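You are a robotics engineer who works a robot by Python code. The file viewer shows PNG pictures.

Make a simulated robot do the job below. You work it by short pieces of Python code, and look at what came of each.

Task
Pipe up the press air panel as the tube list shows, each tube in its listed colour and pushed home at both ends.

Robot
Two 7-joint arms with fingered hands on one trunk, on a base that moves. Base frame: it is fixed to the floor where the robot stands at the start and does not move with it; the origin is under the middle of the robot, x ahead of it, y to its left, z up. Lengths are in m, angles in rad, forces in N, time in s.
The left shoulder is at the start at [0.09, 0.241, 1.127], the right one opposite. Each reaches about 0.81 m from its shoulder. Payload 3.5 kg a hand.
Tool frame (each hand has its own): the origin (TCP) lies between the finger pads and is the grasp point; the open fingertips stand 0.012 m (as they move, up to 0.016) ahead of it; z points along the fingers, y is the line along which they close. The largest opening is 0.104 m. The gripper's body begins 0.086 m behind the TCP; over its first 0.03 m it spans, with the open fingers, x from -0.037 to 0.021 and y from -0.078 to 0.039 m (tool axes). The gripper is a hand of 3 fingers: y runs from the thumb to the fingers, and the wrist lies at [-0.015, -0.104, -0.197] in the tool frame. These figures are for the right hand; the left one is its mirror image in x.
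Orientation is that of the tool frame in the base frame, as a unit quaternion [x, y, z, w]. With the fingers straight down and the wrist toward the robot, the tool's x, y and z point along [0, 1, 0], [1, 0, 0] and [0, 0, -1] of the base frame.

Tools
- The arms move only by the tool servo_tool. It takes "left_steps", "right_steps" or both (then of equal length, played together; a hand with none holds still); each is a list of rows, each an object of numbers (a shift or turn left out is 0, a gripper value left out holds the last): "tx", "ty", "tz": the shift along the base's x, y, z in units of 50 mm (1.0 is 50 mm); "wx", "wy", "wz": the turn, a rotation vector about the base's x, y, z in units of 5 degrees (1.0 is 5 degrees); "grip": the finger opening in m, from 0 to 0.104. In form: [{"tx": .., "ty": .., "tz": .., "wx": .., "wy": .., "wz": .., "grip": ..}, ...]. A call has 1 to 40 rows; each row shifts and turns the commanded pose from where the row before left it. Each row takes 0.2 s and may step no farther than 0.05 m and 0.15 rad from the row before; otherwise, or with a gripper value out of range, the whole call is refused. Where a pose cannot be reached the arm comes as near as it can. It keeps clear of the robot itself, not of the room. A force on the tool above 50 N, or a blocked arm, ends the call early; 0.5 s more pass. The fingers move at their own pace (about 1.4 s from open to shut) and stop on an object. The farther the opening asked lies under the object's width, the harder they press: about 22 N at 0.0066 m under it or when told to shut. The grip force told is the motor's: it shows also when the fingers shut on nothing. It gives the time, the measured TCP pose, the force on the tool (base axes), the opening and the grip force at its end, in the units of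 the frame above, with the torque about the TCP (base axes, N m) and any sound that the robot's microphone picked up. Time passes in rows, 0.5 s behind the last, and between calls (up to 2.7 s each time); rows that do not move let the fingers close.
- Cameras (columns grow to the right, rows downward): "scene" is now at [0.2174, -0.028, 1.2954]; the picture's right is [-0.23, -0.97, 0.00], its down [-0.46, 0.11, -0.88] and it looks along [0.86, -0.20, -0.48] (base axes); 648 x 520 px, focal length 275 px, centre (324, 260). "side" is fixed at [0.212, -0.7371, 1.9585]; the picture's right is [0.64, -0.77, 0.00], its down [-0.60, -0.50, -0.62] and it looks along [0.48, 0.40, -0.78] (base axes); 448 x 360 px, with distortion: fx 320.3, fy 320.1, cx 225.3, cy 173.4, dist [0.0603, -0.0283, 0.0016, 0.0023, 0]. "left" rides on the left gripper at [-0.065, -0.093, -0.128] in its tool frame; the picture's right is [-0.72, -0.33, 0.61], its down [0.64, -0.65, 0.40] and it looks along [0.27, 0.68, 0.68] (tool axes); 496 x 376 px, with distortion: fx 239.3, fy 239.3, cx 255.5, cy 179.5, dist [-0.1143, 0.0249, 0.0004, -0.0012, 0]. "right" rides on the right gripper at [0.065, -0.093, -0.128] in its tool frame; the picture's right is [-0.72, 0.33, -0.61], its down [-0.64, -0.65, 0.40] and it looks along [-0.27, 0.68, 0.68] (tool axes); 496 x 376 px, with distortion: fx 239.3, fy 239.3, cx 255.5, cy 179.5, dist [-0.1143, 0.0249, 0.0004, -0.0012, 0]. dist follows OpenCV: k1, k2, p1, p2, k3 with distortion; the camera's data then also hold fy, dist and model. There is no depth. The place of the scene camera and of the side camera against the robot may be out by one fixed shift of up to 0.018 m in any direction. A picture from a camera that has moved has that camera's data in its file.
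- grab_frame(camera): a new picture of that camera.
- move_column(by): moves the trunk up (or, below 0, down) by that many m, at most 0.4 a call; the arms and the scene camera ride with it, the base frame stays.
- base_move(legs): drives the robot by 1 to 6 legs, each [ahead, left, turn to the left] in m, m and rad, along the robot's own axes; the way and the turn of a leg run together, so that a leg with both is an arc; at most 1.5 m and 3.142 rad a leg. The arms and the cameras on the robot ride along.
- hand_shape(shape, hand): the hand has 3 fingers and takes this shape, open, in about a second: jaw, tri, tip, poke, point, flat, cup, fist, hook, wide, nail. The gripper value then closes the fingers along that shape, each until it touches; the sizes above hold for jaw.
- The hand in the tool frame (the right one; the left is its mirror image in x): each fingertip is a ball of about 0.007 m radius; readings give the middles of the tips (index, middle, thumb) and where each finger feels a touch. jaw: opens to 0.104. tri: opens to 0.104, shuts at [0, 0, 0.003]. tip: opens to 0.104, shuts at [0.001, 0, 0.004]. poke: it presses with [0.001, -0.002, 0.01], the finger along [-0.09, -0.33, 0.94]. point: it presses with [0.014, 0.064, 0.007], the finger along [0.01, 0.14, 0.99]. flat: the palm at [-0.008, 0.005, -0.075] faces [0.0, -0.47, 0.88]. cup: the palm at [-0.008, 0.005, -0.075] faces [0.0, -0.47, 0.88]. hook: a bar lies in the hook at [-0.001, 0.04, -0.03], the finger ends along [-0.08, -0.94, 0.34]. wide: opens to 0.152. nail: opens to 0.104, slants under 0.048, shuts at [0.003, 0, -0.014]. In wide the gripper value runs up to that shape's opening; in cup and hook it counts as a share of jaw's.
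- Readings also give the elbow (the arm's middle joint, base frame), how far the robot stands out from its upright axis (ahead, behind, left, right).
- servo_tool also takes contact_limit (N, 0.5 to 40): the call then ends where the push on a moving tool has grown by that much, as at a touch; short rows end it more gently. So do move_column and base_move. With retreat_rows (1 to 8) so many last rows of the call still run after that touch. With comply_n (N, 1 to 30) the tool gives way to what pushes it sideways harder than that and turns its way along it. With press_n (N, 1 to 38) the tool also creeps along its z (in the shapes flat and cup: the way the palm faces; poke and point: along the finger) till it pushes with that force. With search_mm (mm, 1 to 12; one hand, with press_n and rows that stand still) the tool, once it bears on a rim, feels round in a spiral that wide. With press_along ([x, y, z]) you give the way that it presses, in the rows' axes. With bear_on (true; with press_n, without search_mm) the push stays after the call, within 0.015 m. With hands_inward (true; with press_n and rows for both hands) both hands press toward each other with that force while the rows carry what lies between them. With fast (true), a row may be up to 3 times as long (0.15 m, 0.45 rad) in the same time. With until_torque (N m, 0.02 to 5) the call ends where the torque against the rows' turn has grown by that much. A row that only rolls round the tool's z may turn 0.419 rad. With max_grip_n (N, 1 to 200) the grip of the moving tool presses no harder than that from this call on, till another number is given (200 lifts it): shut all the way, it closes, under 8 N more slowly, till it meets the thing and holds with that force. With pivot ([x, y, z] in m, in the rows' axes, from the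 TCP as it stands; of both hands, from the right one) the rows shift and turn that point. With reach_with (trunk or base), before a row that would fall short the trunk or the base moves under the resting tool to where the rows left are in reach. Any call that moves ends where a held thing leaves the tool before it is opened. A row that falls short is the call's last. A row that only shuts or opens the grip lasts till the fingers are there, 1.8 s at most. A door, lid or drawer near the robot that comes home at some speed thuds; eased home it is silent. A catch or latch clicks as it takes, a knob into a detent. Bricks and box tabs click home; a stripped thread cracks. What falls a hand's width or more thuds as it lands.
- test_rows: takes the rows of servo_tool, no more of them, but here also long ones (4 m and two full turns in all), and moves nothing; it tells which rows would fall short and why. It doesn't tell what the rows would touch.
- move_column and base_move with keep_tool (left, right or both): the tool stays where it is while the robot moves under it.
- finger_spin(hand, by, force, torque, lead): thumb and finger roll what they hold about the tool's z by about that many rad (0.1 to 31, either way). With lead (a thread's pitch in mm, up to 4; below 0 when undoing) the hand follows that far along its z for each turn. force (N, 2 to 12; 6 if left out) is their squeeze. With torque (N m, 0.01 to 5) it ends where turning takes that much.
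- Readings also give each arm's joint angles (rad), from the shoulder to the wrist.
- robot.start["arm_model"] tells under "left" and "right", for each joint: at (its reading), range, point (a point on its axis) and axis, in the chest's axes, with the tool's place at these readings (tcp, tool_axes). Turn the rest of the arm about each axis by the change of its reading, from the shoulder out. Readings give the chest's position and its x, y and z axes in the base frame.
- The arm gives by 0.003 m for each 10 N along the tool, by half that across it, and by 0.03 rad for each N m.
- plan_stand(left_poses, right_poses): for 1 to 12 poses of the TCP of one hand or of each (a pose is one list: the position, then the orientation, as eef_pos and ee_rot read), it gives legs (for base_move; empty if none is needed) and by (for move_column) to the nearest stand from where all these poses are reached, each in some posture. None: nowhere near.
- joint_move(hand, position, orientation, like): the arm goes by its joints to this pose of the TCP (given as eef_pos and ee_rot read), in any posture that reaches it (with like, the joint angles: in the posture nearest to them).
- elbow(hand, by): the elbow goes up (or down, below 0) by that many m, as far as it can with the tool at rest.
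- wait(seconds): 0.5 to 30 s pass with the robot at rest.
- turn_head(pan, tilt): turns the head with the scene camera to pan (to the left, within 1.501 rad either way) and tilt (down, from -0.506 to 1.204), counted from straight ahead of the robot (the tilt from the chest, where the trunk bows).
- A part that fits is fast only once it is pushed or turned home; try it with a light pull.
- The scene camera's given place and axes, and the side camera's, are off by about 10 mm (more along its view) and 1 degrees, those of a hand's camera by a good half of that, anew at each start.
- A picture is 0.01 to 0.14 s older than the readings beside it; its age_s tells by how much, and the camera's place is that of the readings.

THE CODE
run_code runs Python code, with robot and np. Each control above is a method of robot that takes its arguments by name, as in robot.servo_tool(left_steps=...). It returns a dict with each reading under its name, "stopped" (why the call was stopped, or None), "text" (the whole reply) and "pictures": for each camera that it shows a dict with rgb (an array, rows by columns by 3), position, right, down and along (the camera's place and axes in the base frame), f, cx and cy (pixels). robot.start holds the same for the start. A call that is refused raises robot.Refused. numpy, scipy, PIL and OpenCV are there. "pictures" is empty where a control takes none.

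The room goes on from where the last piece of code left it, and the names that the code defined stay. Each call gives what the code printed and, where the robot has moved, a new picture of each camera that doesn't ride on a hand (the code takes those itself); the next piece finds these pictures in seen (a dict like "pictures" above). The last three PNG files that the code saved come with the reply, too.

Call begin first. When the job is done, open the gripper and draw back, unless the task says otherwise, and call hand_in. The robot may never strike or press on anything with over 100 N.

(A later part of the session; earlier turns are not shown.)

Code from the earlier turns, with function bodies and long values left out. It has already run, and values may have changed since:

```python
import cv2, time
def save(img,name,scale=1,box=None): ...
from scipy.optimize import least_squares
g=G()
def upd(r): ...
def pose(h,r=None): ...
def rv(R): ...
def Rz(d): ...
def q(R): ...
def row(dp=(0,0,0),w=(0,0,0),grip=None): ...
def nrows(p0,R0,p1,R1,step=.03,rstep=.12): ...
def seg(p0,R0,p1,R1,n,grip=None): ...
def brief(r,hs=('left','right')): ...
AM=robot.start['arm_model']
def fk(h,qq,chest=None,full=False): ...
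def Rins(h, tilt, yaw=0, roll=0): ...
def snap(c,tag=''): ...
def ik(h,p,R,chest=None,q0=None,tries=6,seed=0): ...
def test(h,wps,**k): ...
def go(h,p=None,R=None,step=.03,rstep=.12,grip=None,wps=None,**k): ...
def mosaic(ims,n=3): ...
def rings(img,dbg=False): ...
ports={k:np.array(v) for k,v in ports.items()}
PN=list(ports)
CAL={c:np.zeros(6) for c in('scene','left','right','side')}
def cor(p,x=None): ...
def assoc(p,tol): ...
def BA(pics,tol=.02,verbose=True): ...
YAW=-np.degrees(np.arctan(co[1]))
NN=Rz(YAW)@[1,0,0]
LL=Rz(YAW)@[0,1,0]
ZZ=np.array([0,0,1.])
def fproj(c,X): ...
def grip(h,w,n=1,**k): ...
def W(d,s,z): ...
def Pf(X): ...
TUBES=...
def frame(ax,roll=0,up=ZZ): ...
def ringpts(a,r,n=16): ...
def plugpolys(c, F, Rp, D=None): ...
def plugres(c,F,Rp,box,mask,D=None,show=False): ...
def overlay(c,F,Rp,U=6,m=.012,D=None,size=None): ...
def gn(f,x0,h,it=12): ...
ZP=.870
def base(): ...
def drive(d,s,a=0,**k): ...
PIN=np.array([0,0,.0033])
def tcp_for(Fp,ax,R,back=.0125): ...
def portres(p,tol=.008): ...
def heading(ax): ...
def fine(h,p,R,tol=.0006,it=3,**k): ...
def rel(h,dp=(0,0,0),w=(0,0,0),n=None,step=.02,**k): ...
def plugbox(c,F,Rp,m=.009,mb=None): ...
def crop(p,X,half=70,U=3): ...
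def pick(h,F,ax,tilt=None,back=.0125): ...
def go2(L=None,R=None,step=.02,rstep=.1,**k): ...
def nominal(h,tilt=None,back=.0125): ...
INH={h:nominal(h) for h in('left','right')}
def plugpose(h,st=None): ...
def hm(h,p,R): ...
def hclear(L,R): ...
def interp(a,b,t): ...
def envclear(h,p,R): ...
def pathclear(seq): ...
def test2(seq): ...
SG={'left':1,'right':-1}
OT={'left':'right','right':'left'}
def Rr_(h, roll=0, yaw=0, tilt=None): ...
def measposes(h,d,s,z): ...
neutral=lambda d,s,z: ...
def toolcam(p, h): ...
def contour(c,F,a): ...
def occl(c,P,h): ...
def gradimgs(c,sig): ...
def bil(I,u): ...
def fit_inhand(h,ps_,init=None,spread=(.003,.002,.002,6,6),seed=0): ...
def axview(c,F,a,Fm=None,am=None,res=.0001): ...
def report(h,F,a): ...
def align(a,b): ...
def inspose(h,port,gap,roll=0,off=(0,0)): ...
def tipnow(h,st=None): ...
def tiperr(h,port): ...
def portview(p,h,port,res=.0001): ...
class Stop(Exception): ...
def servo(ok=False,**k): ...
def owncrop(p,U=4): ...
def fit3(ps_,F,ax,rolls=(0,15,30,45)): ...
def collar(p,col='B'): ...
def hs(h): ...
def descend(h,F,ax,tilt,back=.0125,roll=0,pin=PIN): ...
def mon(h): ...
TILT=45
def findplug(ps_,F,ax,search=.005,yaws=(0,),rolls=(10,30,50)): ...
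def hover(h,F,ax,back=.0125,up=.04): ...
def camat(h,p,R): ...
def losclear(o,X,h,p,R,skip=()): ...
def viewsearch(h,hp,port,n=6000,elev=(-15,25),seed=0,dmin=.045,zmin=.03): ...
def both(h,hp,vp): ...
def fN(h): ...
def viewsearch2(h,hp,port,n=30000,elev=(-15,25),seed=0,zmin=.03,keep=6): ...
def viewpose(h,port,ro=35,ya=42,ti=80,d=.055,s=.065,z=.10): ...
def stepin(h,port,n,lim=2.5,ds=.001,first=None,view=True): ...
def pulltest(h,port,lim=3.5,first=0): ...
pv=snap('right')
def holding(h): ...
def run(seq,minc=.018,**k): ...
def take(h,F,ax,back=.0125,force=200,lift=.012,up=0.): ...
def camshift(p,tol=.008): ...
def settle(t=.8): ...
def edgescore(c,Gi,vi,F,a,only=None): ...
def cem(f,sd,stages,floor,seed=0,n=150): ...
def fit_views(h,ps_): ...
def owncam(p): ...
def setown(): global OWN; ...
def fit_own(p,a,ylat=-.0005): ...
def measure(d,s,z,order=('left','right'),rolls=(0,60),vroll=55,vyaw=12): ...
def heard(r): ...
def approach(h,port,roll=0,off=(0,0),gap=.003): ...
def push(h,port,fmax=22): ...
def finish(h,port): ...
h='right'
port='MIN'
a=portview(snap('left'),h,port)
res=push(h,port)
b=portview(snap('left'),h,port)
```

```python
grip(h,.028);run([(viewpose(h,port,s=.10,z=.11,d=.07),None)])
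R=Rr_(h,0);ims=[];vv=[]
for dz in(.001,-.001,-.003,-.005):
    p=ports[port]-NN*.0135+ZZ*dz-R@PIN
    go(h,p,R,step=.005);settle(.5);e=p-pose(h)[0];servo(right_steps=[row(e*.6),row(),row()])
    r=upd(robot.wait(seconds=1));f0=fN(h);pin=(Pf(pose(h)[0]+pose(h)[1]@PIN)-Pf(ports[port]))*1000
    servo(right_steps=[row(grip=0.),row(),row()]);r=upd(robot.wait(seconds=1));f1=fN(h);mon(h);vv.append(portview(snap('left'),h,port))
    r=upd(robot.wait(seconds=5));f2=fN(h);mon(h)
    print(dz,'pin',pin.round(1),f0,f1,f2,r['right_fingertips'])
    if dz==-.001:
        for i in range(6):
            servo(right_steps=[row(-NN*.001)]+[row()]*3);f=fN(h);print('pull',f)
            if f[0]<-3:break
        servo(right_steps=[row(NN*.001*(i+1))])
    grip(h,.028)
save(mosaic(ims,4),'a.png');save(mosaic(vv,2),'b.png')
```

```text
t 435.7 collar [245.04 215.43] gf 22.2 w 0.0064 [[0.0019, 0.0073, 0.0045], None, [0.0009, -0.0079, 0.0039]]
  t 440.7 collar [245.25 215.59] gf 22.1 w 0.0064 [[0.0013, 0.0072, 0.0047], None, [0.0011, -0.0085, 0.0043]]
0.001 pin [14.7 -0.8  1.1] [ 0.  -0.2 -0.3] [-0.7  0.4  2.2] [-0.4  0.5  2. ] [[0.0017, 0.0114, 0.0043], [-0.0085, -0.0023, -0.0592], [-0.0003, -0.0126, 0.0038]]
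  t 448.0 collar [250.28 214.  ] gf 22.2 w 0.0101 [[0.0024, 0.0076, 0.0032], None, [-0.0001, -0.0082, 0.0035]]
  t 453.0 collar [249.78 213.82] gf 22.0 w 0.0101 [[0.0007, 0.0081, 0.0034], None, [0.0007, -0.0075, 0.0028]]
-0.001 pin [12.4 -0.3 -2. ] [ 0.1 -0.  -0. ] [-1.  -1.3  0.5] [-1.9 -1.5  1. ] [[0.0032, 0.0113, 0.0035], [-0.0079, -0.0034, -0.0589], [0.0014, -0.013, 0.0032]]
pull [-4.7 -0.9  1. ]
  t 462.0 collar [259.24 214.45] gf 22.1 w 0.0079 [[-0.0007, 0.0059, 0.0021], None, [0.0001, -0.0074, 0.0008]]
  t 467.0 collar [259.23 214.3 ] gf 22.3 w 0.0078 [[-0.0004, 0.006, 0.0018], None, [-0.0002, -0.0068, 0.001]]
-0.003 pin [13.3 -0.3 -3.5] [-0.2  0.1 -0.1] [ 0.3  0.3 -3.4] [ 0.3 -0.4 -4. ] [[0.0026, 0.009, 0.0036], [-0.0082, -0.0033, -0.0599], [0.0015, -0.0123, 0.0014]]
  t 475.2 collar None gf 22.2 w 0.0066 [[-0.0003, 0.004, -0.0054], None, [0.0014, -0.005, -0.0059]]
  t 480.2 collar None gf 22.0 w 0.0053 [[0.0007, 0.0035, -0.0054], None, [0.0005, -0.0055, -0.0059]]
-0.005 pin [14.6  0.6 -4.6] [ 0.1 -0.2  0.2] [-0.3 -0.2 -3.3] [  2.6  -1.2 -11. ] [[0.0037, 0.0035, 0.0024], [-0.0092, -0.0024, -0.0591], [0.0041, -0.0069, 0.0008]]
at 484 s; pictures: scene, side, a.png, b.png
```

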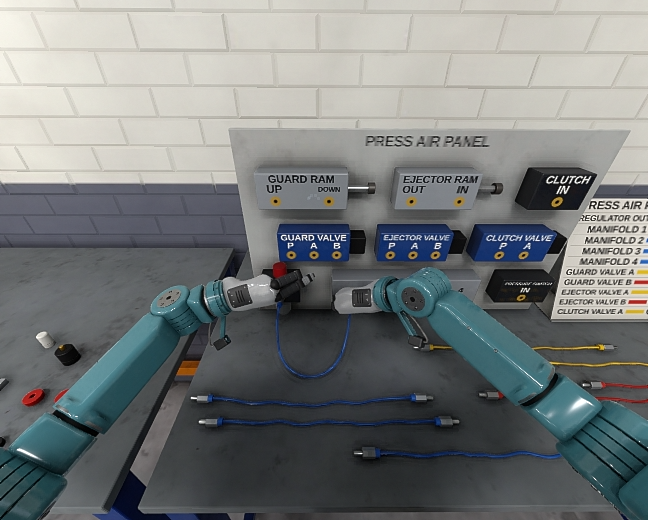

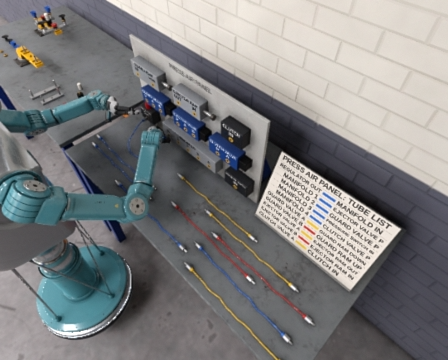

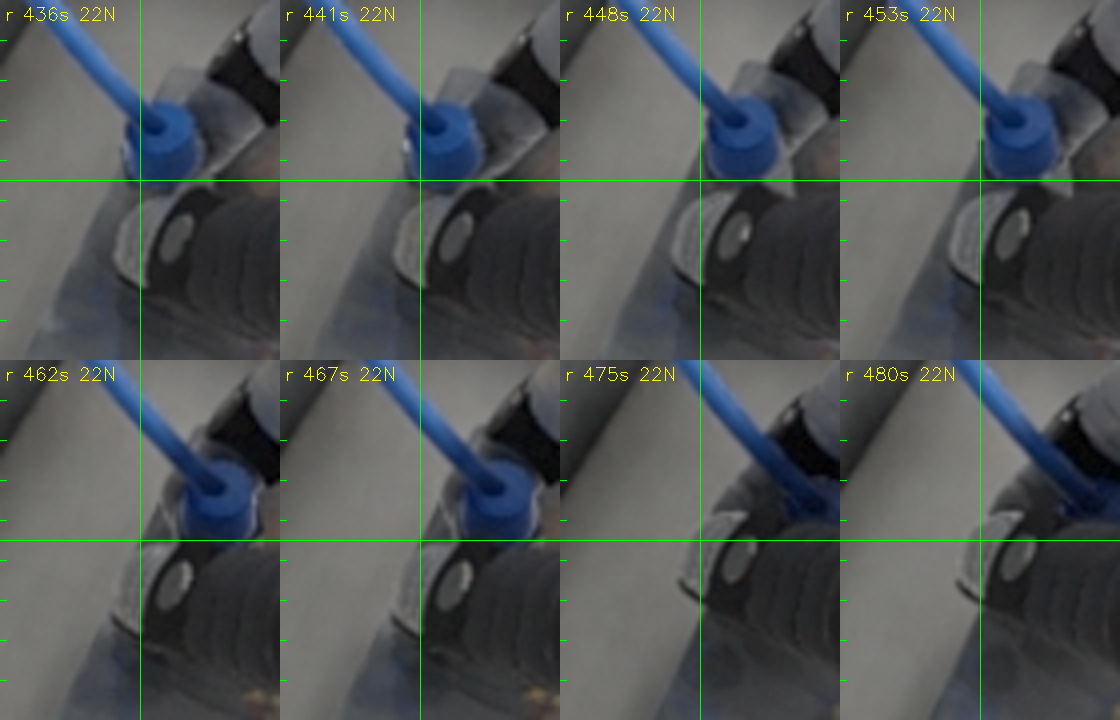

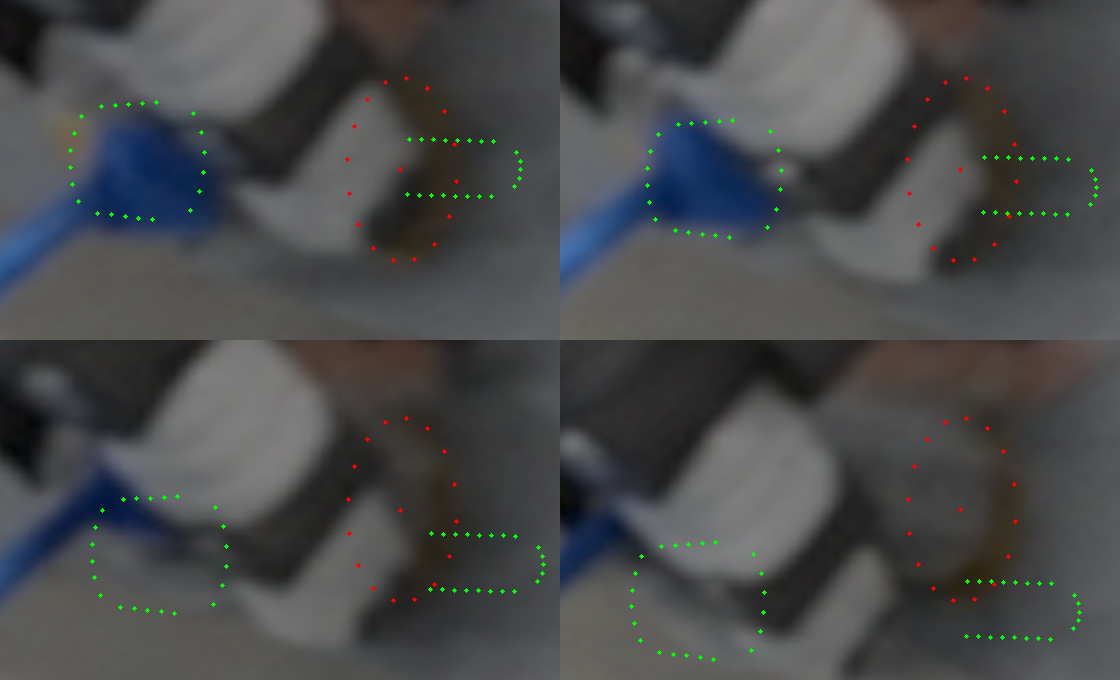

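```python
g.done['MIN']='B1'
run([((W(.12,.30,1.08),Rr_('left',20,10)),None)]);rel('right',-NN*.05+ZZ*.05-LL*.02);settle()
pv=snap('left');a=portview(pv,'right','MIN');save(a,'a.png')
cal=[]
def calrun(h,lst):
    for (d,s,z),ro,ya,ti in lst:
        T=(W(d,s,z),Rr_(h,ro,ya,ti));sq=[both(h,T,None)]
        pc=pathclear(sq)[0]
        if pc[0]<.03 or pc[1]<.03 or pc[2]<.06 or not test(h,[T])['text'].startswith('every'):print('skip',d,s,z,pc);continue
        run(sq,step=.035,rstep=.14);settle(1.);cal.append(snap(h,'cal2'))
run([((W(.2,.45,1.15),Rr_('left',10,0)),None)])
calrun('right',[((.10,.0,1.05),0,0,45),((.08,-.1,1.06),0,-20,45),((.07,.1,1.12),35,42,80),((.10,.1,1.2),0,-30,60),((.08,.15,1.1),50,0,45),((.12,.05,1.15),-15,-50,40),((.07,.0,1.2),20,20,60),((.06,-.05,1.05),0,0,45),((.12,.12,1.1),0,-60,20),((.08,.05,1.25),10,10,35),((.09,-.1,1.15),45,-20,70),((.10,.1,1.05),0,45,45)])
run([(None,(W(.2,-.15,1.15),Rr_('right',10,0)))])
calrun('left',[((.10,.25,1.05),0,0,45),((.08,.3,1.06),0,-20,45),((.07,.15,1.12),35,42,80),((.10,.15,1.2),0,-30,60),((.08,.1,1.1),50,0,45),((.12,.2,1.15),-15,-50,40),((.07,.25,1.2),20,20,60),((.06,.3,1.05),0,0,45),((.12,.13,1.1),0,-60,20),((.08,.2,1.25),10,10,35),((.09,.33,1.15),45,-20,70),((.10,.15,1.05),0,45,45)])
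run([((W(.2,.42,1.1),Rr_('left',0,0)),None)])
for p in cal:p['rings']=rings(p['rgb'])
print([camshift(p) for p in cal])
CAL0={k:v.copy() for k,v in CAL.items()};ports0={k:v.copy() for k,v in ports.items()}
scn=[p for p in g.pics if p['cam']=='scene' and 'rings' in p and p['st']['time']>60]
s=BA(cal+scn[:8]+scn[-2:],.006);print(CAL0);print(CAL)
for k in PN:print(k,((Pf(ports[k])-Pf(ports0[k]))*1000).round(1),end=' ')
```

```text
[(5, array([-1. , -0.3, -1. ])), (10, array([-0.6,  1.4,  0.6])), None, (11, array([-0.7,  0.1,  0.6])), (3, array([0.8, 0.1, 1.3])), (13, array([-1.1,  0.8,  0.2])), (6, array([-0.7, -0.5,  0.6])), (8, array([-1.1,  1.3,  0.3])), (11, array([-0.5, -0.2,  0.4])), (7, array([-0.7,  0. ,  0.5])), (6, array([-0.7,  1.5, -0. ])), (5, array([-0. ,  1.5,  0.9])), (5, array([ 0.8, -0.4,  0.1])), (10, array([ 1.6, -0.5,  0.3])), (4, array([1.4, 0.8, 0.6])), (13, array([ 1. , -0.5, -1.1])), (11, array([-0.1, -0.8,  0.3])), (8, array([-0.6, -0.5, -0. ])), (6, array([ 0.6, -1.4,  1. ])), (5, array([-0.3, -0.3, -0.1])), (8, array([-0.6,  1.2, -0.5])), (8, array([ 1. , -0.8,  1.4])), (6, array([0. , 0.1, 1.2])), (3, array([ 1.7, -0.2, -2.1]))]
198 right 5 mean [ 1.61 -0.61] sd [0.09 0.17] rad 0.01
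199 right 10 mean [-0.27  0.11] sd [0.26 0.19] rad 0.0092
200 right 2 mean [ 0.59 -0.4 ] sd [0.01 0.02] rad 0.0091
201 right 11 mean [-0.05 -0.17] sd [0.22 0.13] rad 0.0091
202 right 3 mean [-0.25  1.2 ] sd [0.08 0.17] rad 0.0093
203 right 13 mean [-0.2   0.26] sd [0.18 0.24] rad 0.0094
204 right 6 mean [ 0.24 -0.35] sd [0.14 0.13] rad 0.0094
205 right 8 mean [ 0.44 -0.04] sd [1.44 0.16] rad 0.0095
206 right 11 mean [-0.17 -0.2 ] sd [0.11 0.15] rad 0.0097
207 right 7 mean [ 0.32 -0.02] sd [0.1  0.16] rad 0.0099
208 right 6 mean [0.26 1.34] sd [0.35 0.6 ] rad 0.0097
209 right 5 mean [0.   0.25] sd [0.16 0.1 ] rad 0.009
210 left 5 mean [ 0.26 -0.27] sd [0.28 0.08] rad 0.0094
211 left 10 mean [0.06 0.46] sd [0.13 0.17] rad 0.009
212 left 4 mean [ 0.71 -0.16] sd [0.42 0.17] rad 0.0091
213 left 13 mean [-0.97  0.29] sd [0.39 0.3 ] rad 0.009
214 left 11 mean [-0.35  0.13] sd [0.2  0.12] rad 0.0097
215 left 8 mean [ 0.18 -0.01] sd [0.07 0.08] rad 0.0092
216 left 6 mean [0.61 0.27] sd [0.08 0.19] rad 0.0094
217 left 5 mean [-0.05 -0.68] sd [0.1  0.15] rad 0.0086
218 left 8 mean [-0.09 -1.03] sd [0.06 0.24] rad 0.0097
219 left 8 mean [ 0.46 -0.18] sd [0.29 0.23] rad 0.0093
220 left 6 mean [ 0.43 -0.44] sd [0.39 0.3 ] rad 0.0096
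221 left 3 mean [-1.26  0.73] sd [0.33 0.38] rad 0.0087
36 scene 20 mean [-0.3   0.37] sd [0.27 0.15] rad 0.0098
37 scene 20 mean [-0.35 -0.46] sd [0.23 0.11] rad 0.01
38 scene 19 mean [0.21 0.43] sd [0.17 0.1 ] rad 0.0105
39 scene 20 mean [ 0.11 -0.32] sd [0.24 0.13] rad 0.0103
40 scene 20 mean [ 0.03 -0.11] sd [0.09 0.08] rad 0.0099
47 scene 13 mean [0.09 0.03] sd [0.06 0.06] rad 0.01
49 scene 13 mean [0.1  0.03] sd [0.06 0.06] rad 0.01
51 scene 13 mean [0.09 0.03] sd [0.06 0.06] rad 0.01
100 scene 20 mean [ 0.01 -0.  ] sd [0.09 0.08] rad 0.01
165 scene 17 mean [-0.02  0.03] sd [0.11 0.09] rad 0.0097
{'scene': array([-0.0089,  0.0112, -0.0134,  0.0012,  0.0084, -0.0016]), 'left': array([-0.0056, -0.    ,  0.0001, -0.0023,  0.0057, -0.0077]), 'right': array([-0.0014,  0.0025,  0.0069, -0.0051, -0.0001, -0.009 ]), 'side': array([0., 0., 0., 0., 0., 0.])}
{'scene': array([-0.0077,  0.0116, -0.0135,  0.0008,  0.0052,  0.0001]), 'left': array([-0.0057, -0.0008, -0.0008, -0.0079,  0.0077, -0.0065]), 'right': array([-0.0025,  0.0015,  0.0068, -0.0067,  0.0009, -0.007 ]), 'side': array([0., 0., 0., 0., 0., 0.])}
GUP [0.2 0.2 0.2] GDN [ 0.2  0.3 -0.2] EOUT [-0.4  0.1 -0.5] EIN [-0.2  0.  -0.4] CIN [-3.1 -1.  -1.6] GP [0.6 0.5 0.2] GA [ 0.4  0.5 -0. ] GB [ 0.3  0.5 -0.3] EP [ 0.2  0.6 -0.5] EA [-0.4  0.4 -0.7] EB [ 0.2  0.8 -0.5] CP [-0.9  0.3 -1.1] CA [-2.4 -0.6 -1.8] REG [1.8 0.6 0.6] MIN [ 0.8  0.9 -0.2] M1 [ 0.3  1.1 -0.5] M2 [ 0.1  1.  -0.6] M3 [ 0.3  1.  -0.7] M4 [ 0.4  1.5 -0.3] PS [-1.3  0.5 -1.6]
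at 572 s; pictures: scene, side, a.png
```

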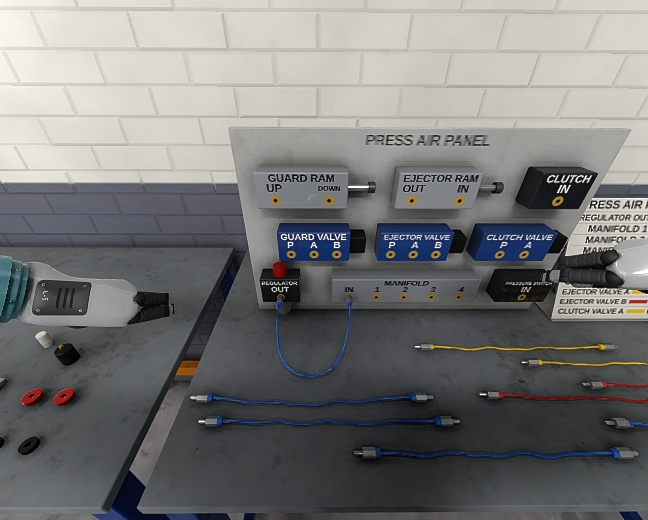

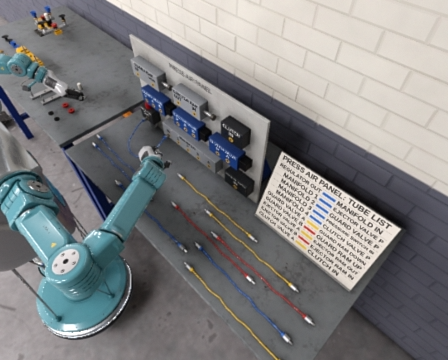

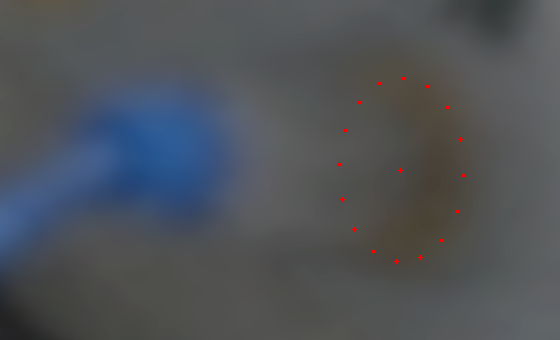

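```python
ports.update({k:v.copy() for k,v in ports0.items()})
allp=[p for p in g.pics if p['cam'] in SG and p['tag'] in('cal','cal2') and p['st']['time']>20]+scn[:5]+scn[9:13]+scn[-1:]
obs=[(p,assoc(p,.006)) for p in allp];obs=[o for o in obs if len(o[1])>=3];cams=['scene','left','right'];X0=np.array([ports0[k] for k in PN]);Xm=X0.mean(0)
def PX(x): return Xm+x[:3]+(1+x[4])*(X0-Xm)@Rz(np.degrees(x[3])).T
def f(x):
    X=PX(x);res=[]
    for n_,(p,a) in enumerate(obs):
        i=cams.index(p['cam']);nz=x[23+6*n_:29+6*n_];c=cor(p,x[5+6*i:11+6*i]+nz)
        res.append(((fproj(c,X[[j for j,_,_ in a]])-np.array([d for _,d,_ in a]))/.2).ravel());res.append(nz/np.r_[[.0007]*3,[.002]*3]*(1 if p['tag']=='cal2' else .7))
    return np.concatenate(res)
x0=np.r_[np.zeros(5),np.concatenate([CAL0[c] for c in cams]),np.zeros(6*len(obs))]
s=least_squares(f,x0,loss='soft_l1',f_scale=2.5,x_scale=.001,max_nfev=15)
print(s.x[:5],s.x[5:23].reshape(3,6));nz=s.x[23:].reshape(-1,6);print(nz.std(0))
Cv=np.linalg.inv(s.jac.T@s.jac);print(np.sqrt(np.diag(Cv))[:23])
for k,X in zip(PN,PX(s.x)):ports[k]=X
for i,c in enumerate(cams):CAL[c]=s.x[5+6*i:11+6*i].copy()
setown()
for k in PN:print(k,((Pf(ports[k])-Pf(ports0[k]))*1000).round(1),end=' ')
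```

```text
[0.0003 0.0004 0.0001 0.0012 0.0004] [[-0.0096  0.0132 -0.0138  0.0047  0.009  -0.0001]
 [-0.0055  0.0004 -0.0001 -0.0039  0.0056 -0.0075]
 [-0.0018  0.0019  0.0066 -0.0064  0.0009 -0.0087]]
[0.0005 0.0005 0.0008 0.0008 0.0009 0.0009]
[0.0003 0.0003 0.0004 0.0008 0.0009 0.0006 0.0006 0.0006 0.0011 0.0012 0.001  0.0004 0.0004 0.0004 0.0009 0.0006 0.0006 0.0004 0.0004 0.0004 0.001  0.0007
 0.0006]
GUP [0.1 0.5 0.2] GDN [-0.   0.5  0.2] EOUT [-0.2  0.4  0.2] EIN [-0.3  0.4  0.2] CIN [-0.6  0.3  0.2] GP [0.1 0.5 0.1] GA [-0.   0.5  0.1] GB [-0.1  0.5  0.1] EP [-0.2  0.4  0.1] EA [-0.3  0.4  0.1] EB [-0.3  0.4  0.1] CP [-0.5  0.4  0.1] CA [-0.6  0.3  0.1] REG [0.1 0.5 0.1] MIN [-0.1  0.5  0.1] M1 [-0.2  0.4  0.1] M2 [-0.3  0.4  0.1] M3 [-0.3  0.4  0.1] M4 [-0.4  0.4  0.1] PS [-0.6  0.3  0.1]
at 572 s; pictures: none, as the robot has not moved
```

```python
def uval(h,c): return None if c is None else round(c[0]+(.51*(c[1]-214.6) if h=='right' else -.5*(c[1]-219)),1)
COL='B'
def mon(h):
    p=snap(h);ims.append(owncrop(p));c=collar(p,COL);print('  ',h,'t',g.st['time'],'collar',c,'u',uval(h,c),'gf',g.st[h+'_grip_force'],'w',g.st[h+'_gripper_width']);return p
def take(h,F,ax,back=.0125,force=200,lift=.012,press=4):
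    R=Rins(h,TILT,heading(ax));pg=tcp_for(F,ax,R,back)
    p0,R0=pose(h);mid=np.r_[pg[:2],pg[2]+.025]
    n=nrows(p0,R0,mid,R,.012,.08)
    servo(**{h+'_steps':seg(p0,R0,mid,R,n)+[row([0,0,-.007])]*2+[row()]})
    e=pg+[0,0,.011]-pose(h)[0]
    r=servo(**{h+'_steps':[row(e*[.6,.6,1])]+[row([0,0,-.0033])]*3+[row([0,0,-.001])]*8},contact_limit=2.5)
    dz=pose(h)[0][2]-pg[2]
    print('touch at',((pose(h)[0]-pg)*1000).round(1),bool(r['stopped']),r.get(h+'_touch'),r[h+'_gripper_width'])
    if dz>.001 or not r['stopped']: raise Stop('touch height unexpected')
    r=servo(**{h+'_steps':[row()]*4},press_n=press,press_along=[0,0,-1]);print('pressed',((pose(h)[0]-pg)*1000).round(1),fN(h),r[h+'_gripper_width'])
    ims.append(owncrop(snap(h)))
    servo(**{h+'_steps':[row(grip=0.),row(),row()]},max_grip_n=force);print(fN(h));mon(h)
    servo(**{h+'_steps':[row([0,0,.002])]*2+[row([0,0,(lift-.004)/2])]*2+[row()]});g.own[h]=mon(h)
    if g.st[h+'_gripper_width']<.007: raise Stop('no plug in hand')
def tubeend(name,h):
    d,s=TUBES[name][0 if h=='left' else 1];(d0,s0),(d1,s1)=TUBES[name];ax=W(d0,s0,0)-W(d1,s1,0);ax*=SG[h]/np.linalg.norm(ax);return W(d,s,ZP)+ax*.0103,ax
def tohover(h,F,ax,via=True,gr=.03):
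    hp=hover(h,F,ax);d,s,_=Pf(F);wps=[hp]
    if via:wps=[(W(d+.01,s+.03*SG[h],1.02),Rins(h,TILT,YAW+(heading(ax)-YAW)*.6)),hp]
    t=test(h,wps+[(hp[0]-ZZ*.04,hp[1])],step=.06,rstep=.25)['text']
    if not t.startswith('every'): raise Stop(t)
    pc=pathclear([both(h,w,None) for w in wps])
    if pc[:,0].min()<.02 or pc[:,1].min()<.012: raise Stop(str(pc))
    go(h,wps=wps,step=.035,rstep=.14,grip=gr);settle(.5)
h='right';ims=[];ps=snap('scene');F,ax=tubeend('B2',h)
tohover(h,F,ax);F,ax,im=findplug([snap(h),ps],F,ax,.005);save(im,'a.png')
take(h,F,ax);settle(5);mon(h);save(mosaic(ims,4),'b.png');print(g.st['right_joint angles'],g.st['right_elbow'])
```

```text
Traceback (most recent call last):
  File "code67", line 32, in <module>
    tohover(h,F,ax);F,ax,im=findplug([snap(h),ps],F,ax,.005);save(im,'a.png')
    ~~~~~~~^^^^^^^^
  File "code67", line 27, in tohover
    if not t.startswith('every'): raise Stop(t)
                                  ^^^^^^^^^^^^^
Stop: right hand would fall short: row 2, 3, 4, 5, 6, 7, 8 (row 2: joint 2, 4 at its end (1 is at the shoulder); short by 0.008 m and 0.052 rad; another posture of the arm reaches the last pose; with reach_with the robot looks for a place from which the rows are in reach)
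right fingertips at the last pose, as now bent (base frame): [[0.673, 0.01, 0.869], [0.651, 0.042, 0.912], [0.63, 0.015, 0.87]]
at 572 s; pictures: scene, side
```

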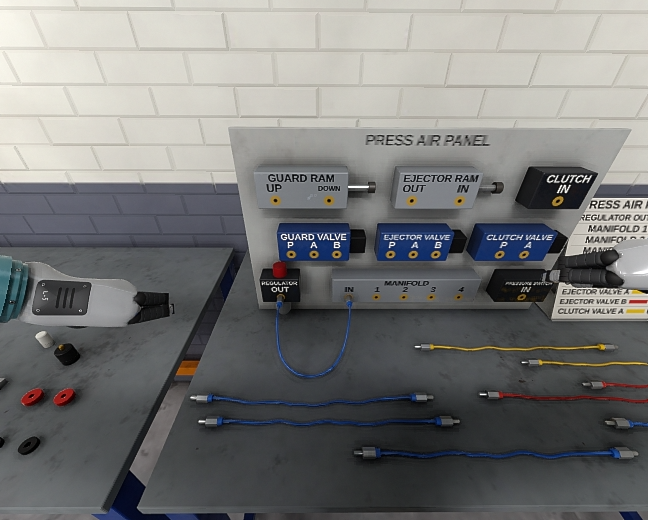

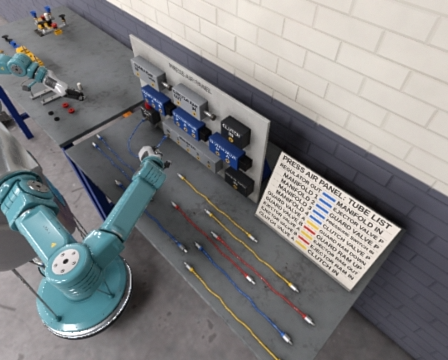

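```python
brief(g.st);print(g.st['right_elbow'],g.st['left_elbow'],base(),g.st['chest position'])
cp=np.array(g.st['chest position']);cR=np.array(g.st['chest axes']).T
for dd in(0,.06,.12):
  for ds in(-.05,0.05,.15):
    ch=(cp-NN*dd+LL*ds,cR);x,e,er,el=ik('right',*hover('right',F,ax,up=0),chest=ch,q0=[1.2,.5,-1.6,1.7,.3,-1.7,1.],tries=1);print(dd,ds,x.round(2),round(e,4),round(er,3),Pf(el))
```

```text
left p [0.6997, 0.4386, 1.0999] F [0.0, -0.1, -0.3] M [-0.02, -0.01, 0.0] w 0.0309 gf 0.0 q [2.721, 1.473, -2.557, 2.316, -1.431, 0.579, 2.065]
right p [0.6427, -0.1312, 1.1507] F [-0.7, 0.2, -0.2] M [0.02, -0.01, -0.04] w 0.0276 gf 0.0 q [0.728, 1.77, -0.531, 2.119, 2.463, -0.632, -1.71]
[0.2289, -0.3095, 1.2744] [0.3889, 0.7569, 1.2502] [0.6466 0.1623 0.3034] [0.2703, 0.2261, 1.2276]
0 -0.05 [ 1.59  0.02 -2.18  1.71  0.86 -1.83  1.6 ] 0.0 0.0 [ 0.2862 -0.1077  1.1821]
0 0.05 [ 1.56  0.38 -2.17  1.95  0.62 -1.84  1.52] 0.0 0.0 [ 0.3002 -0.1141  1.1738]
0 0.15 [ 0.6   0.75 -1.03  2.06 -0.17 -1.82  0.63] 0.0001 0.0 [ 0.4597 -0.1136  1.0235]
0.06 -0.05 [ 1.43  0.1  -1.94  1.49  0.6  -1.82  1.28] 0.0 0.0 [ 0.3551 -0.1287  1.1389]
0.06 0.05 [ 1.41  0.42 -1.92  1.73  0.46 -1.78  1.23] 0.0 0.0 [ 0.3719 -0.1244  1.14  ]
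0.06 0.15 [ 0.87  0.72 -1.21  1.84 -0.01 -1.72  0.71] 0.0 0.0 [ 0.4702 -0.1042  1.0541]
0.12 -0.05 [ 1.27  0.07 -1.67  1.21  0.34 -1.73  0.98] 0.0 0.0 [ 0.4286 -0.1179  1.1026]
0.12 0.05 [ 1.21  0.38 -1.56  1.46  0.23 -1.7   0.89] 0.0 0.0 [ 0.4468 -0.1111  1.0925]
0.12 0.15 [ 0.86  0.57 -1.04  1.58 -0.07 -1.58  0.54] 0.0 0.0 [ 0.5132 -0.0677  1.039 ]
at 572 s; pictures: none, as the robot has not moved
```

```python
QP=np.array([1.35,.6,-1.4,1.9,1.0,-1.2,.2])
def ikp(h,p,R,qp=QP,chest=None,w=.25):
    rg=np.array(AM[h]['range']);mid=rg.mean(1);half=(rg[:,1]-rg[:,0])/2
    def f(x):
        pp,RR=fk(h,x,chest);return np.r_[(pp-p)*100,rv(RR@R.T)*20,w*(x-qp)*[.5,1,1,.3,.5,.3,.2],.15*((x-mid)/half)**5]
    s=least_squares(f,np.clip(qp,rg[:,0]+.01,rg[:,1]-.01),bounds=(rg[:,0],rg[:,1]),max_nfev=80);pp,RR,pts,_=fk(h,s.x,chest,True)
    return s.x,np.linalg.norm(pp-p),np.linalg.norm(rv(RR@R.T)),pts[3]
def readypose(h):
    b=base();return W(b[0]-.42,b[1]+SG[h]*.25,1.10),Rr_(h,0,-30)
def jswing(h,q1):
    q0=np.array(g.st[h+'_joint angles']);out=[]
    for t in np.linspace(0,1,15):
        p,R,pts,_=fk(h,q0+(q1-q0)*t,full=True);e=envclear(h,p,R);T={h:(p,R),OT[h]:pose(OT[h])};out.append((e[0],e[1],hclear(T['left'],T['right']),pts[3][2]))
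    return np.min(out,0)
for h in SG:
    x,e,er,el=ikp(h,*readypose(h));print(h,x.round(2),e,er,Pf(el),jswing(h,x))
```

```text
left [ 1.58  1.33 -1.27  2.51  1.02 -1.12 -0.03] 0.01809372150874793 0.08772451140336227 [0.4887 0.6918 1.224 ] [0.1288 0.2257 0.4201 1.224 ]
right [ 1.61  1.36 -1.3   2.51  1.03 -1.1  -0.04] 0.018154833927804093 0.0884616771574303 [ 0.4951 -0.3651  1.2265] [0.1875 0.2029 0.4018 1.2209]
at 572 s; pictures: none, as the robot has not moved
```

```python
def readypose(h):
    b=base();return W(b[0]-.49,b[1]+SG[h]*.25,1.07),Rr_(h,0,-20)
def ready(h,T=None,qp=QP):
    T=T or readypose(h);x,e,er,el=ikp(h,*T,qp=qp);sw=jswing(h,x);print(h,x.round(2),round(e,4),sw)
    if e>.003 or sw[0]<.1 or sw[1]<.1 or sw[2]<.05: raise Stop('joint move not clear')
    r=upd(robot.joint_move(hand=h,position=[float(v) for v in T[0]],orientation=[float(v) for v in q(T[1])],like=[float(v) for v in x]))
    if r['stopped']: raise Stop(r['stopped'])
    print(r[h+'_joint angles'])
drive(.71,.18);ready('left');ready('right')
```

```text
base [0.7081 0.1832 0.1316]
left [ 1.45  1.31 -1.33  2.33  0.92 -0.82 -0.25] 0.0 [0.1659 0.1962 0.4278 1.2077]
[1.426, 1.311, -1.311, 2.33, 0.92, -0.831, -0.258]
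right [ 1.44  1.31 -1.33  2.34  0.91 -0.83 -0.24] 0.0 [0.2035 0.1834 0.3779 1.2072]
[1.36, 1.3, -1.248, 2.335, 0.904, -0.852, -0.253]
at 579 s; pictures: scene, side
```

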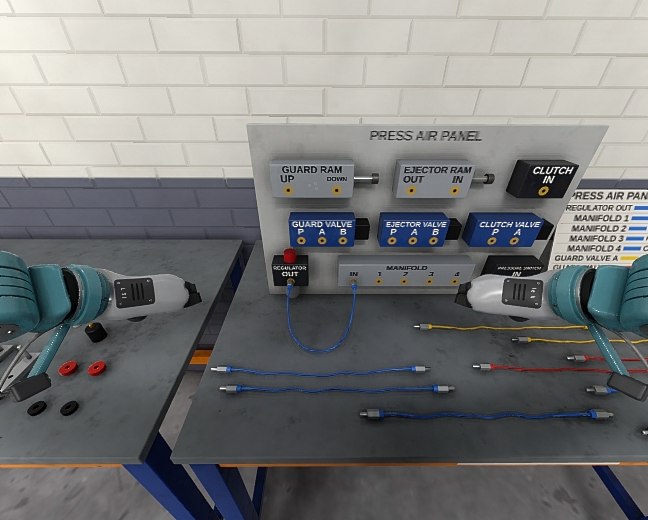

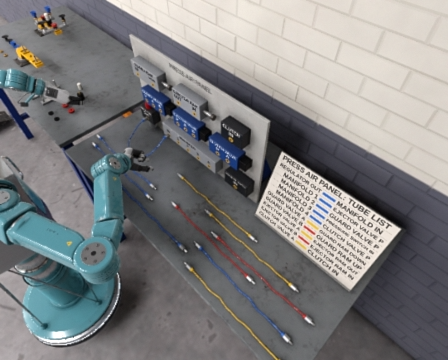

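```python
def tohover(h,F,ax,via=True,gr=.03):
    hp=hover(h,F,ax);d,s,_=Pf(F);wps=[hp]
    if via:wps=[(W(d-.02,s+.01*SG[h],.98),Rins(h,TILT,YAW+(heading(ax)-YAW)*.6)),hp]
    t=test(h,wps+[(hp[0]-ZZ*.04,hp[1])],step=.06,rstep=.25)['text']
    if not t.startswith('every'): raise Stop(t)
    pc=pathclear([both(h,w,None) for w in wps])
    if pc[:,0].min()<.02 or pc[:,1].min()<.012: raise Stop(str(pc))
    go(h,wps=wps,step=.035,rstep=.14,grip=gr);settle(.5)
h='right';ims=[];ps=snap('scene');F,ax=tubeend('B2',h)
tohover(h,F,ax);F,ax,im=findplug([snap(h),ps],F,ax,.005);save(im,'a.png')
take(h,F,ax);settle(3);mon(h);save(mosaic(ims,4),'b.png');print(g.st['right_joint angles'],g.st['right_elbow'])
```

```text
plug [array([ 0.2021, -0.02  ]), array([ 0.2015, -0.0219])] yaw -90.4 roll 34 e 9.2
touch at [ 0.5  0.4 -2.3] True [None, None, [0.0029, -0.0258, 0.012]] 0.0316
pressed [ 1.7  1.2 -0.5] [0.2 0.2 3.8] 0.0286
[0.1 0.3 2.6]
   right t 587.8 collar [250.75 216.27] u 251.6 gf 22.2 w 0.0103
   right t 589.2 collar [250.13 216.58] u 251.1 gf 10.1 w 0.0086
   right t 592.2 collar [250.09 216.58] u 251.1 gf 10.0 w 0.0086
[1.033, 0.342, -1.401, 1.655, 0.038, -1.934, 0.82] [0.4318, -0.0901, 1.0514]
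at 592 s; pictures: scene, side, a.png, b.png
```

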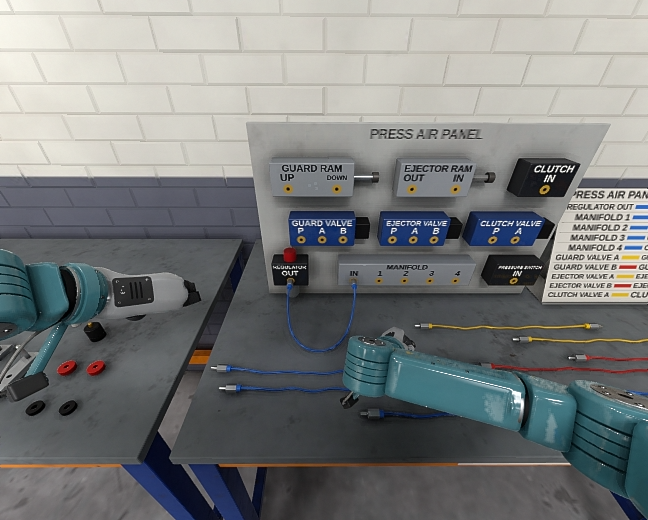

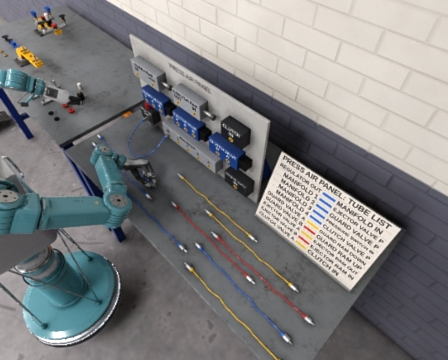

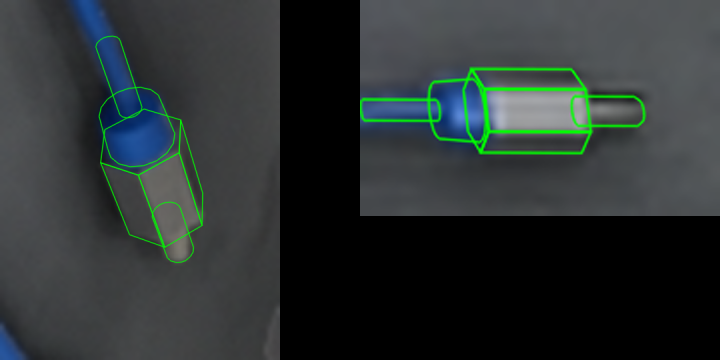

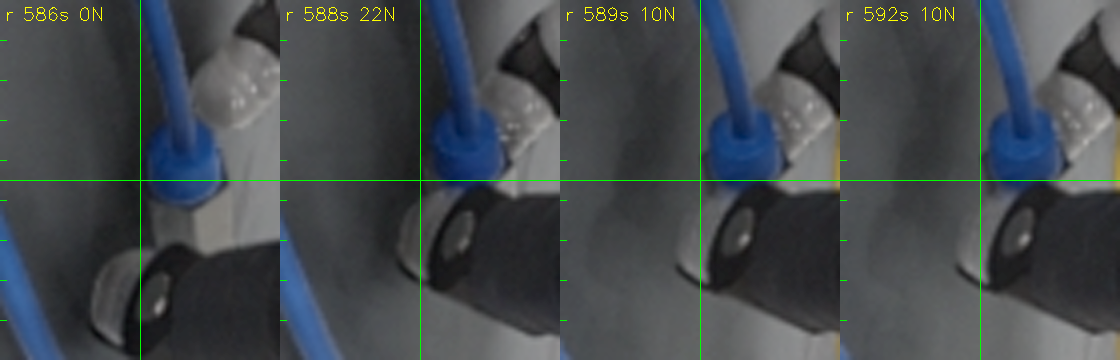

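```python
def swing(h,deg,up=.015,along=0.):
    p,R=pose(h);F,a,u=nominal(h);B=p+R@(F-a*.05);Q=Rz(-SG[h]*deg)
    go(h,B+Q@(p-B)+ZZ*up+LL*along,Q@R,step=.012,rstep=.1)
swing('right',40);mon('right')
h='left';settle(.5);ps=snap('scene');F,ax=tubeend('B2',h)
tohover(h,F,ax);F,ax,im=findplug([snap(h),ps],F,ax,.0075);save(im,'a.png')
take(h,F,ax);mon('right');save(mosaic(ims[4:],5),'b.png');print(g.st['left_joint angles'],g.st['left_elbow'])
```

```text
right t 594.0 collar [250.28 216.32] u 251.2 gf 10.3 w 0.0086
plug [array([0.1994, 0.4112]), array([0.1988, 0.4103])] yaw 86.6 roll 35 e 17.4
touch at [ 0.1 -2.4 -0.6] True [None, None, [-0.0034, -0.0255, 0.0119]] 0.0315
pressed [ 0.  -1.8 -1.1] [-0.2 -0.2  3.1] 0.0272
[-0.2 -0.4  3. ]
   left t 604.0 collar [268.26 218.28] u 268.6 gf 21.8 w 0.0181
   left t 605.3 collar [268.67 218.95] u 268.7 gf 10.0 w 0.0174
   right t 605.3 collar [250.1 216.7] u 251.2 gf 9.8 w 0.0085
[1.031, 0.454, -1.407, 1.747, 0.051, -1.859, 0.791] [0.4914, 0.57, 1.0554]
at 605 s; pictures: scene, side, a.png, b.png
```

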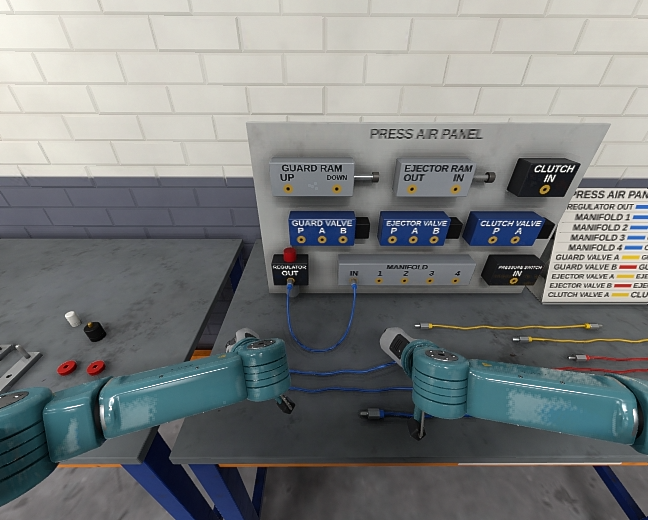

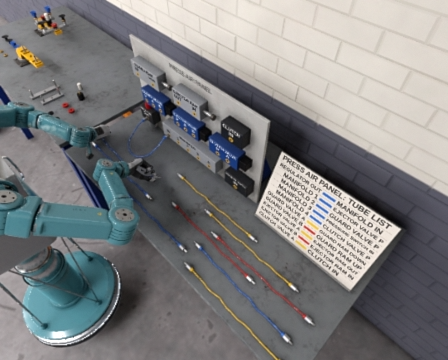

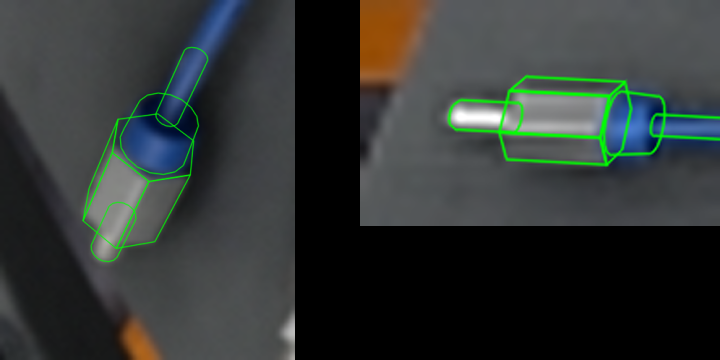

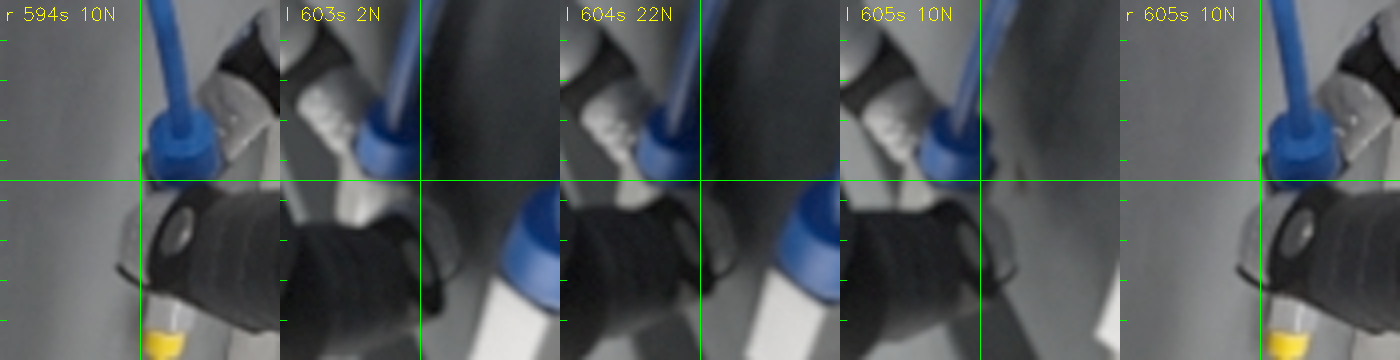

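```python
def setinh(h,a=None,p=None):
    p=p or snap(h);a=nominal(h)[1] if a is None else a
    F,im=fit_own(p,a);F=F+nominal(h)[2]*.0005;report(h,F,a);INH[h]=(F,a,nominal(h)[2]);return im
def vhold(h,port,ro=10,ya=48,d=.112,s=.075,z=.06): return viewpose(h,port,ro,ya,TILT,d,s,z)
def viewinfo(h,port,vp):
    v=OT[h];c=camat(v,*vp);o=c['position'];w=o-ports[port];hp=inspose(h,port,.001)
    print('view px',fproj(c,ports[port])[0].round(),'D',np.linalg.norm(w).round(3),'cam',Pf(o),'los',round(losclear(o,ports[port],v,*vp,(14,15,16,17)),3),round(losclear(o,ports[port]-NN*.005,h,*hp),3),'clear',round(hclear(*both(h,hp,vp)),3))
for h in SG:setinh(h,p=g.own[h])
h='right';port='M1';vp=vhold(h,port);viewinfo(h,port,vp)
seq=[((W(.19,.34,.96),Rr_('left',0,-55)),(W(.19,.01,.96),Rr_('right',0,-25))),((W(.17,.22,1.03),Rr_('left',0,0)),(W(.14,.03,.99),Rr_('right',0,0))),both(h,inspose(h,port,.018),vp)]
print(pathclear(seq),test2(seq));run(seq,step=.03,rstep=.13)
im=setinh(h);approach(h,port,gap=.001);ims=[];mon(h);mon('left');pv=snap('left')
save(np.hstack([portview(pv,h,port),cv2.resize(im,(635,340))]),'a.png',1.3);save(pv['rgb'],'b.png',1.5);print(tiperr(h,port),fN(h))
```

```text
left tip vs nominal (fwd,left,up) mm [ 0.7 -0.5  2. ] yaw 0.0 pitch up 0.0
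right tip vs nominal (fwd,left,up) mm [1.8 0.5 1.4] yaw 0.0 pitch up 0.0
view px [312. 318.] D 0.291 cam [0.1294 0.2908 1.0378] los 0.021 0.009 clear 0.025
[[0.127 0.158 0.006 0.33 ]
 [0.105 0.129 0.086 0.196]
 [0.018 0.037 0.07  0.115]] every row is in reach
left  (13 rows)
right tip vs nominal (fwd,left,up) mm [2.6 0.5 0.6] yaw 0.0 pitch up 0.0
approach err [ 0.3 -2.2 -0.4] [0.5 0.2 0.2] [-0.2 -0. ]
   right t 615.0 collar [247.36 216.11] u 248.1 gf 9.8 w 0.0094
   left t 615.0 collar [271.27 215.58] u 273.0 gf 10.5 w 0.0135
(array([-0.2,  0.4, -0.8]), array([-0.2,  0.1])) [ 0.7 -1.2  0. ]
at 615 s; pictures: scene, side, a.png, b.png
```

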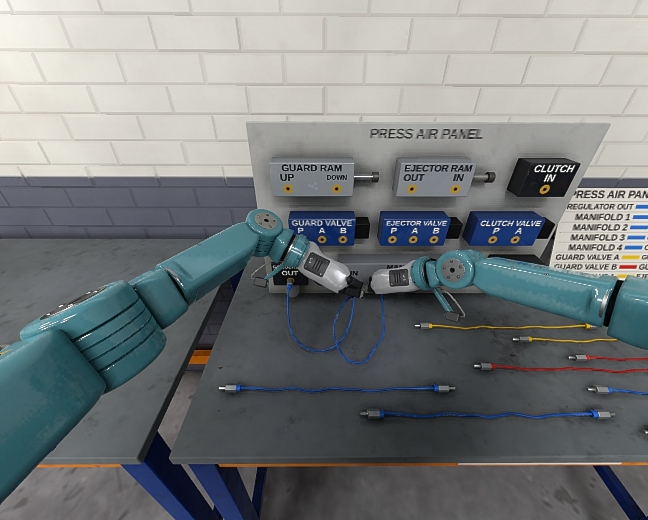

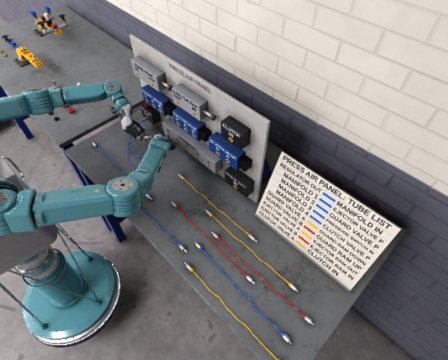

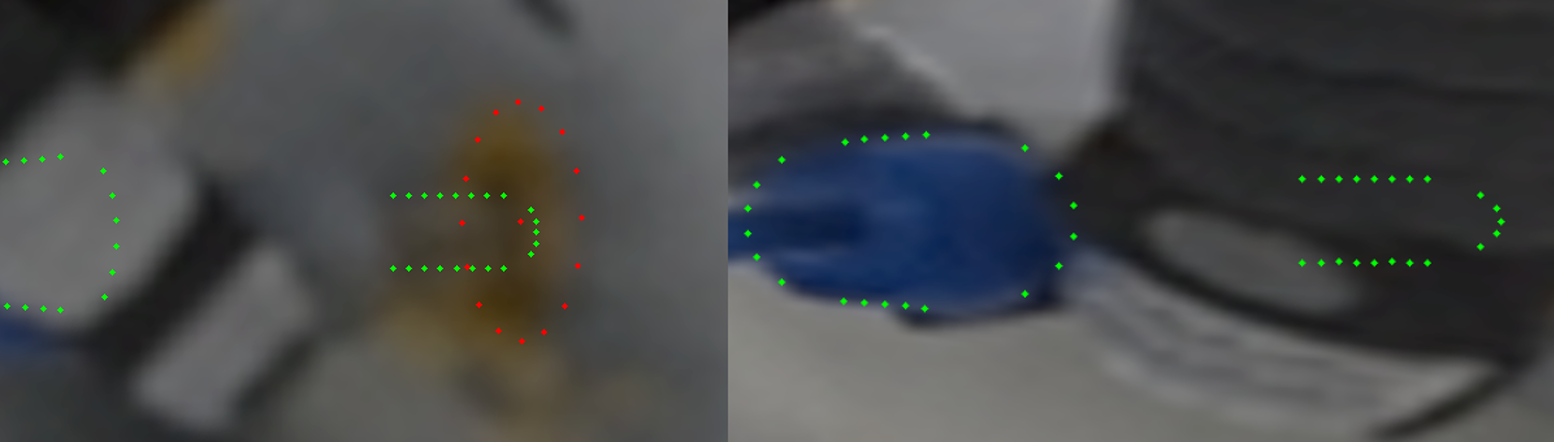

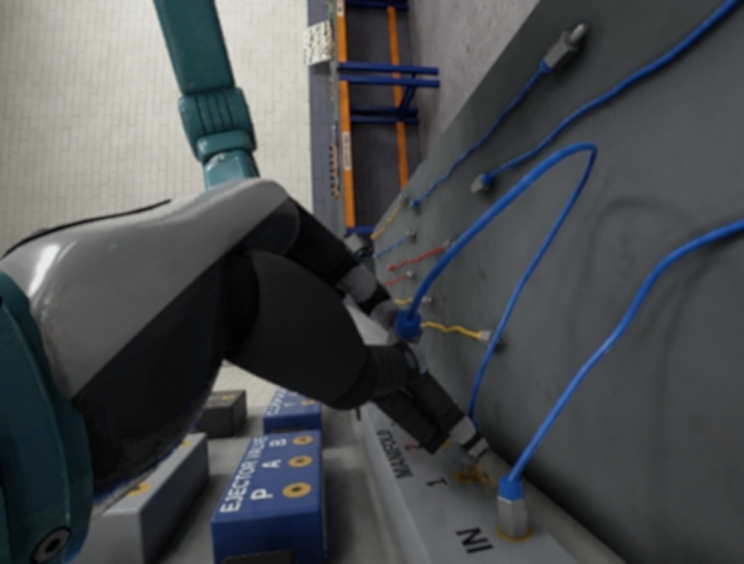

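```python
servo(right_steps=[row(-NN*.001),row(ZZ*.0008-LL*.0005)])
res=push(h,port);print(res);mon(h);pv=snap('left');save(portview(pv,h,port),'a.png',1.3)
```

```text
[ 0.5 -0.9  1.9] [ 0.5 -1.  -0.5] 10.2;  [-0.9 -1.6  0.2] [ 1.  -1.2 -0.5] 10.3;  [-1.6 -1.5 -0.1] [ 2.4 -2.2 -0.4] 21.8;  [-2.2 -1.8  0.8] [ 3.3 -2.7  0.4] 22.3;  [-4.6 -1.2  1.9] [ 4.3 -2.8  0. ] 22.2;  [-4.9 -1.2  1.8] [ 4.9 -2.9  0.1] 22.0;  [-3.9 -2.   0.4] [ 5.2 -1.9  1.1] 21.9;
RIM
rim
   right t 622.0 collar [247.25 214.26] u 247.1 gf 21.9 w 0.0096
at 622 s; pictures: scene, side, a.png
```

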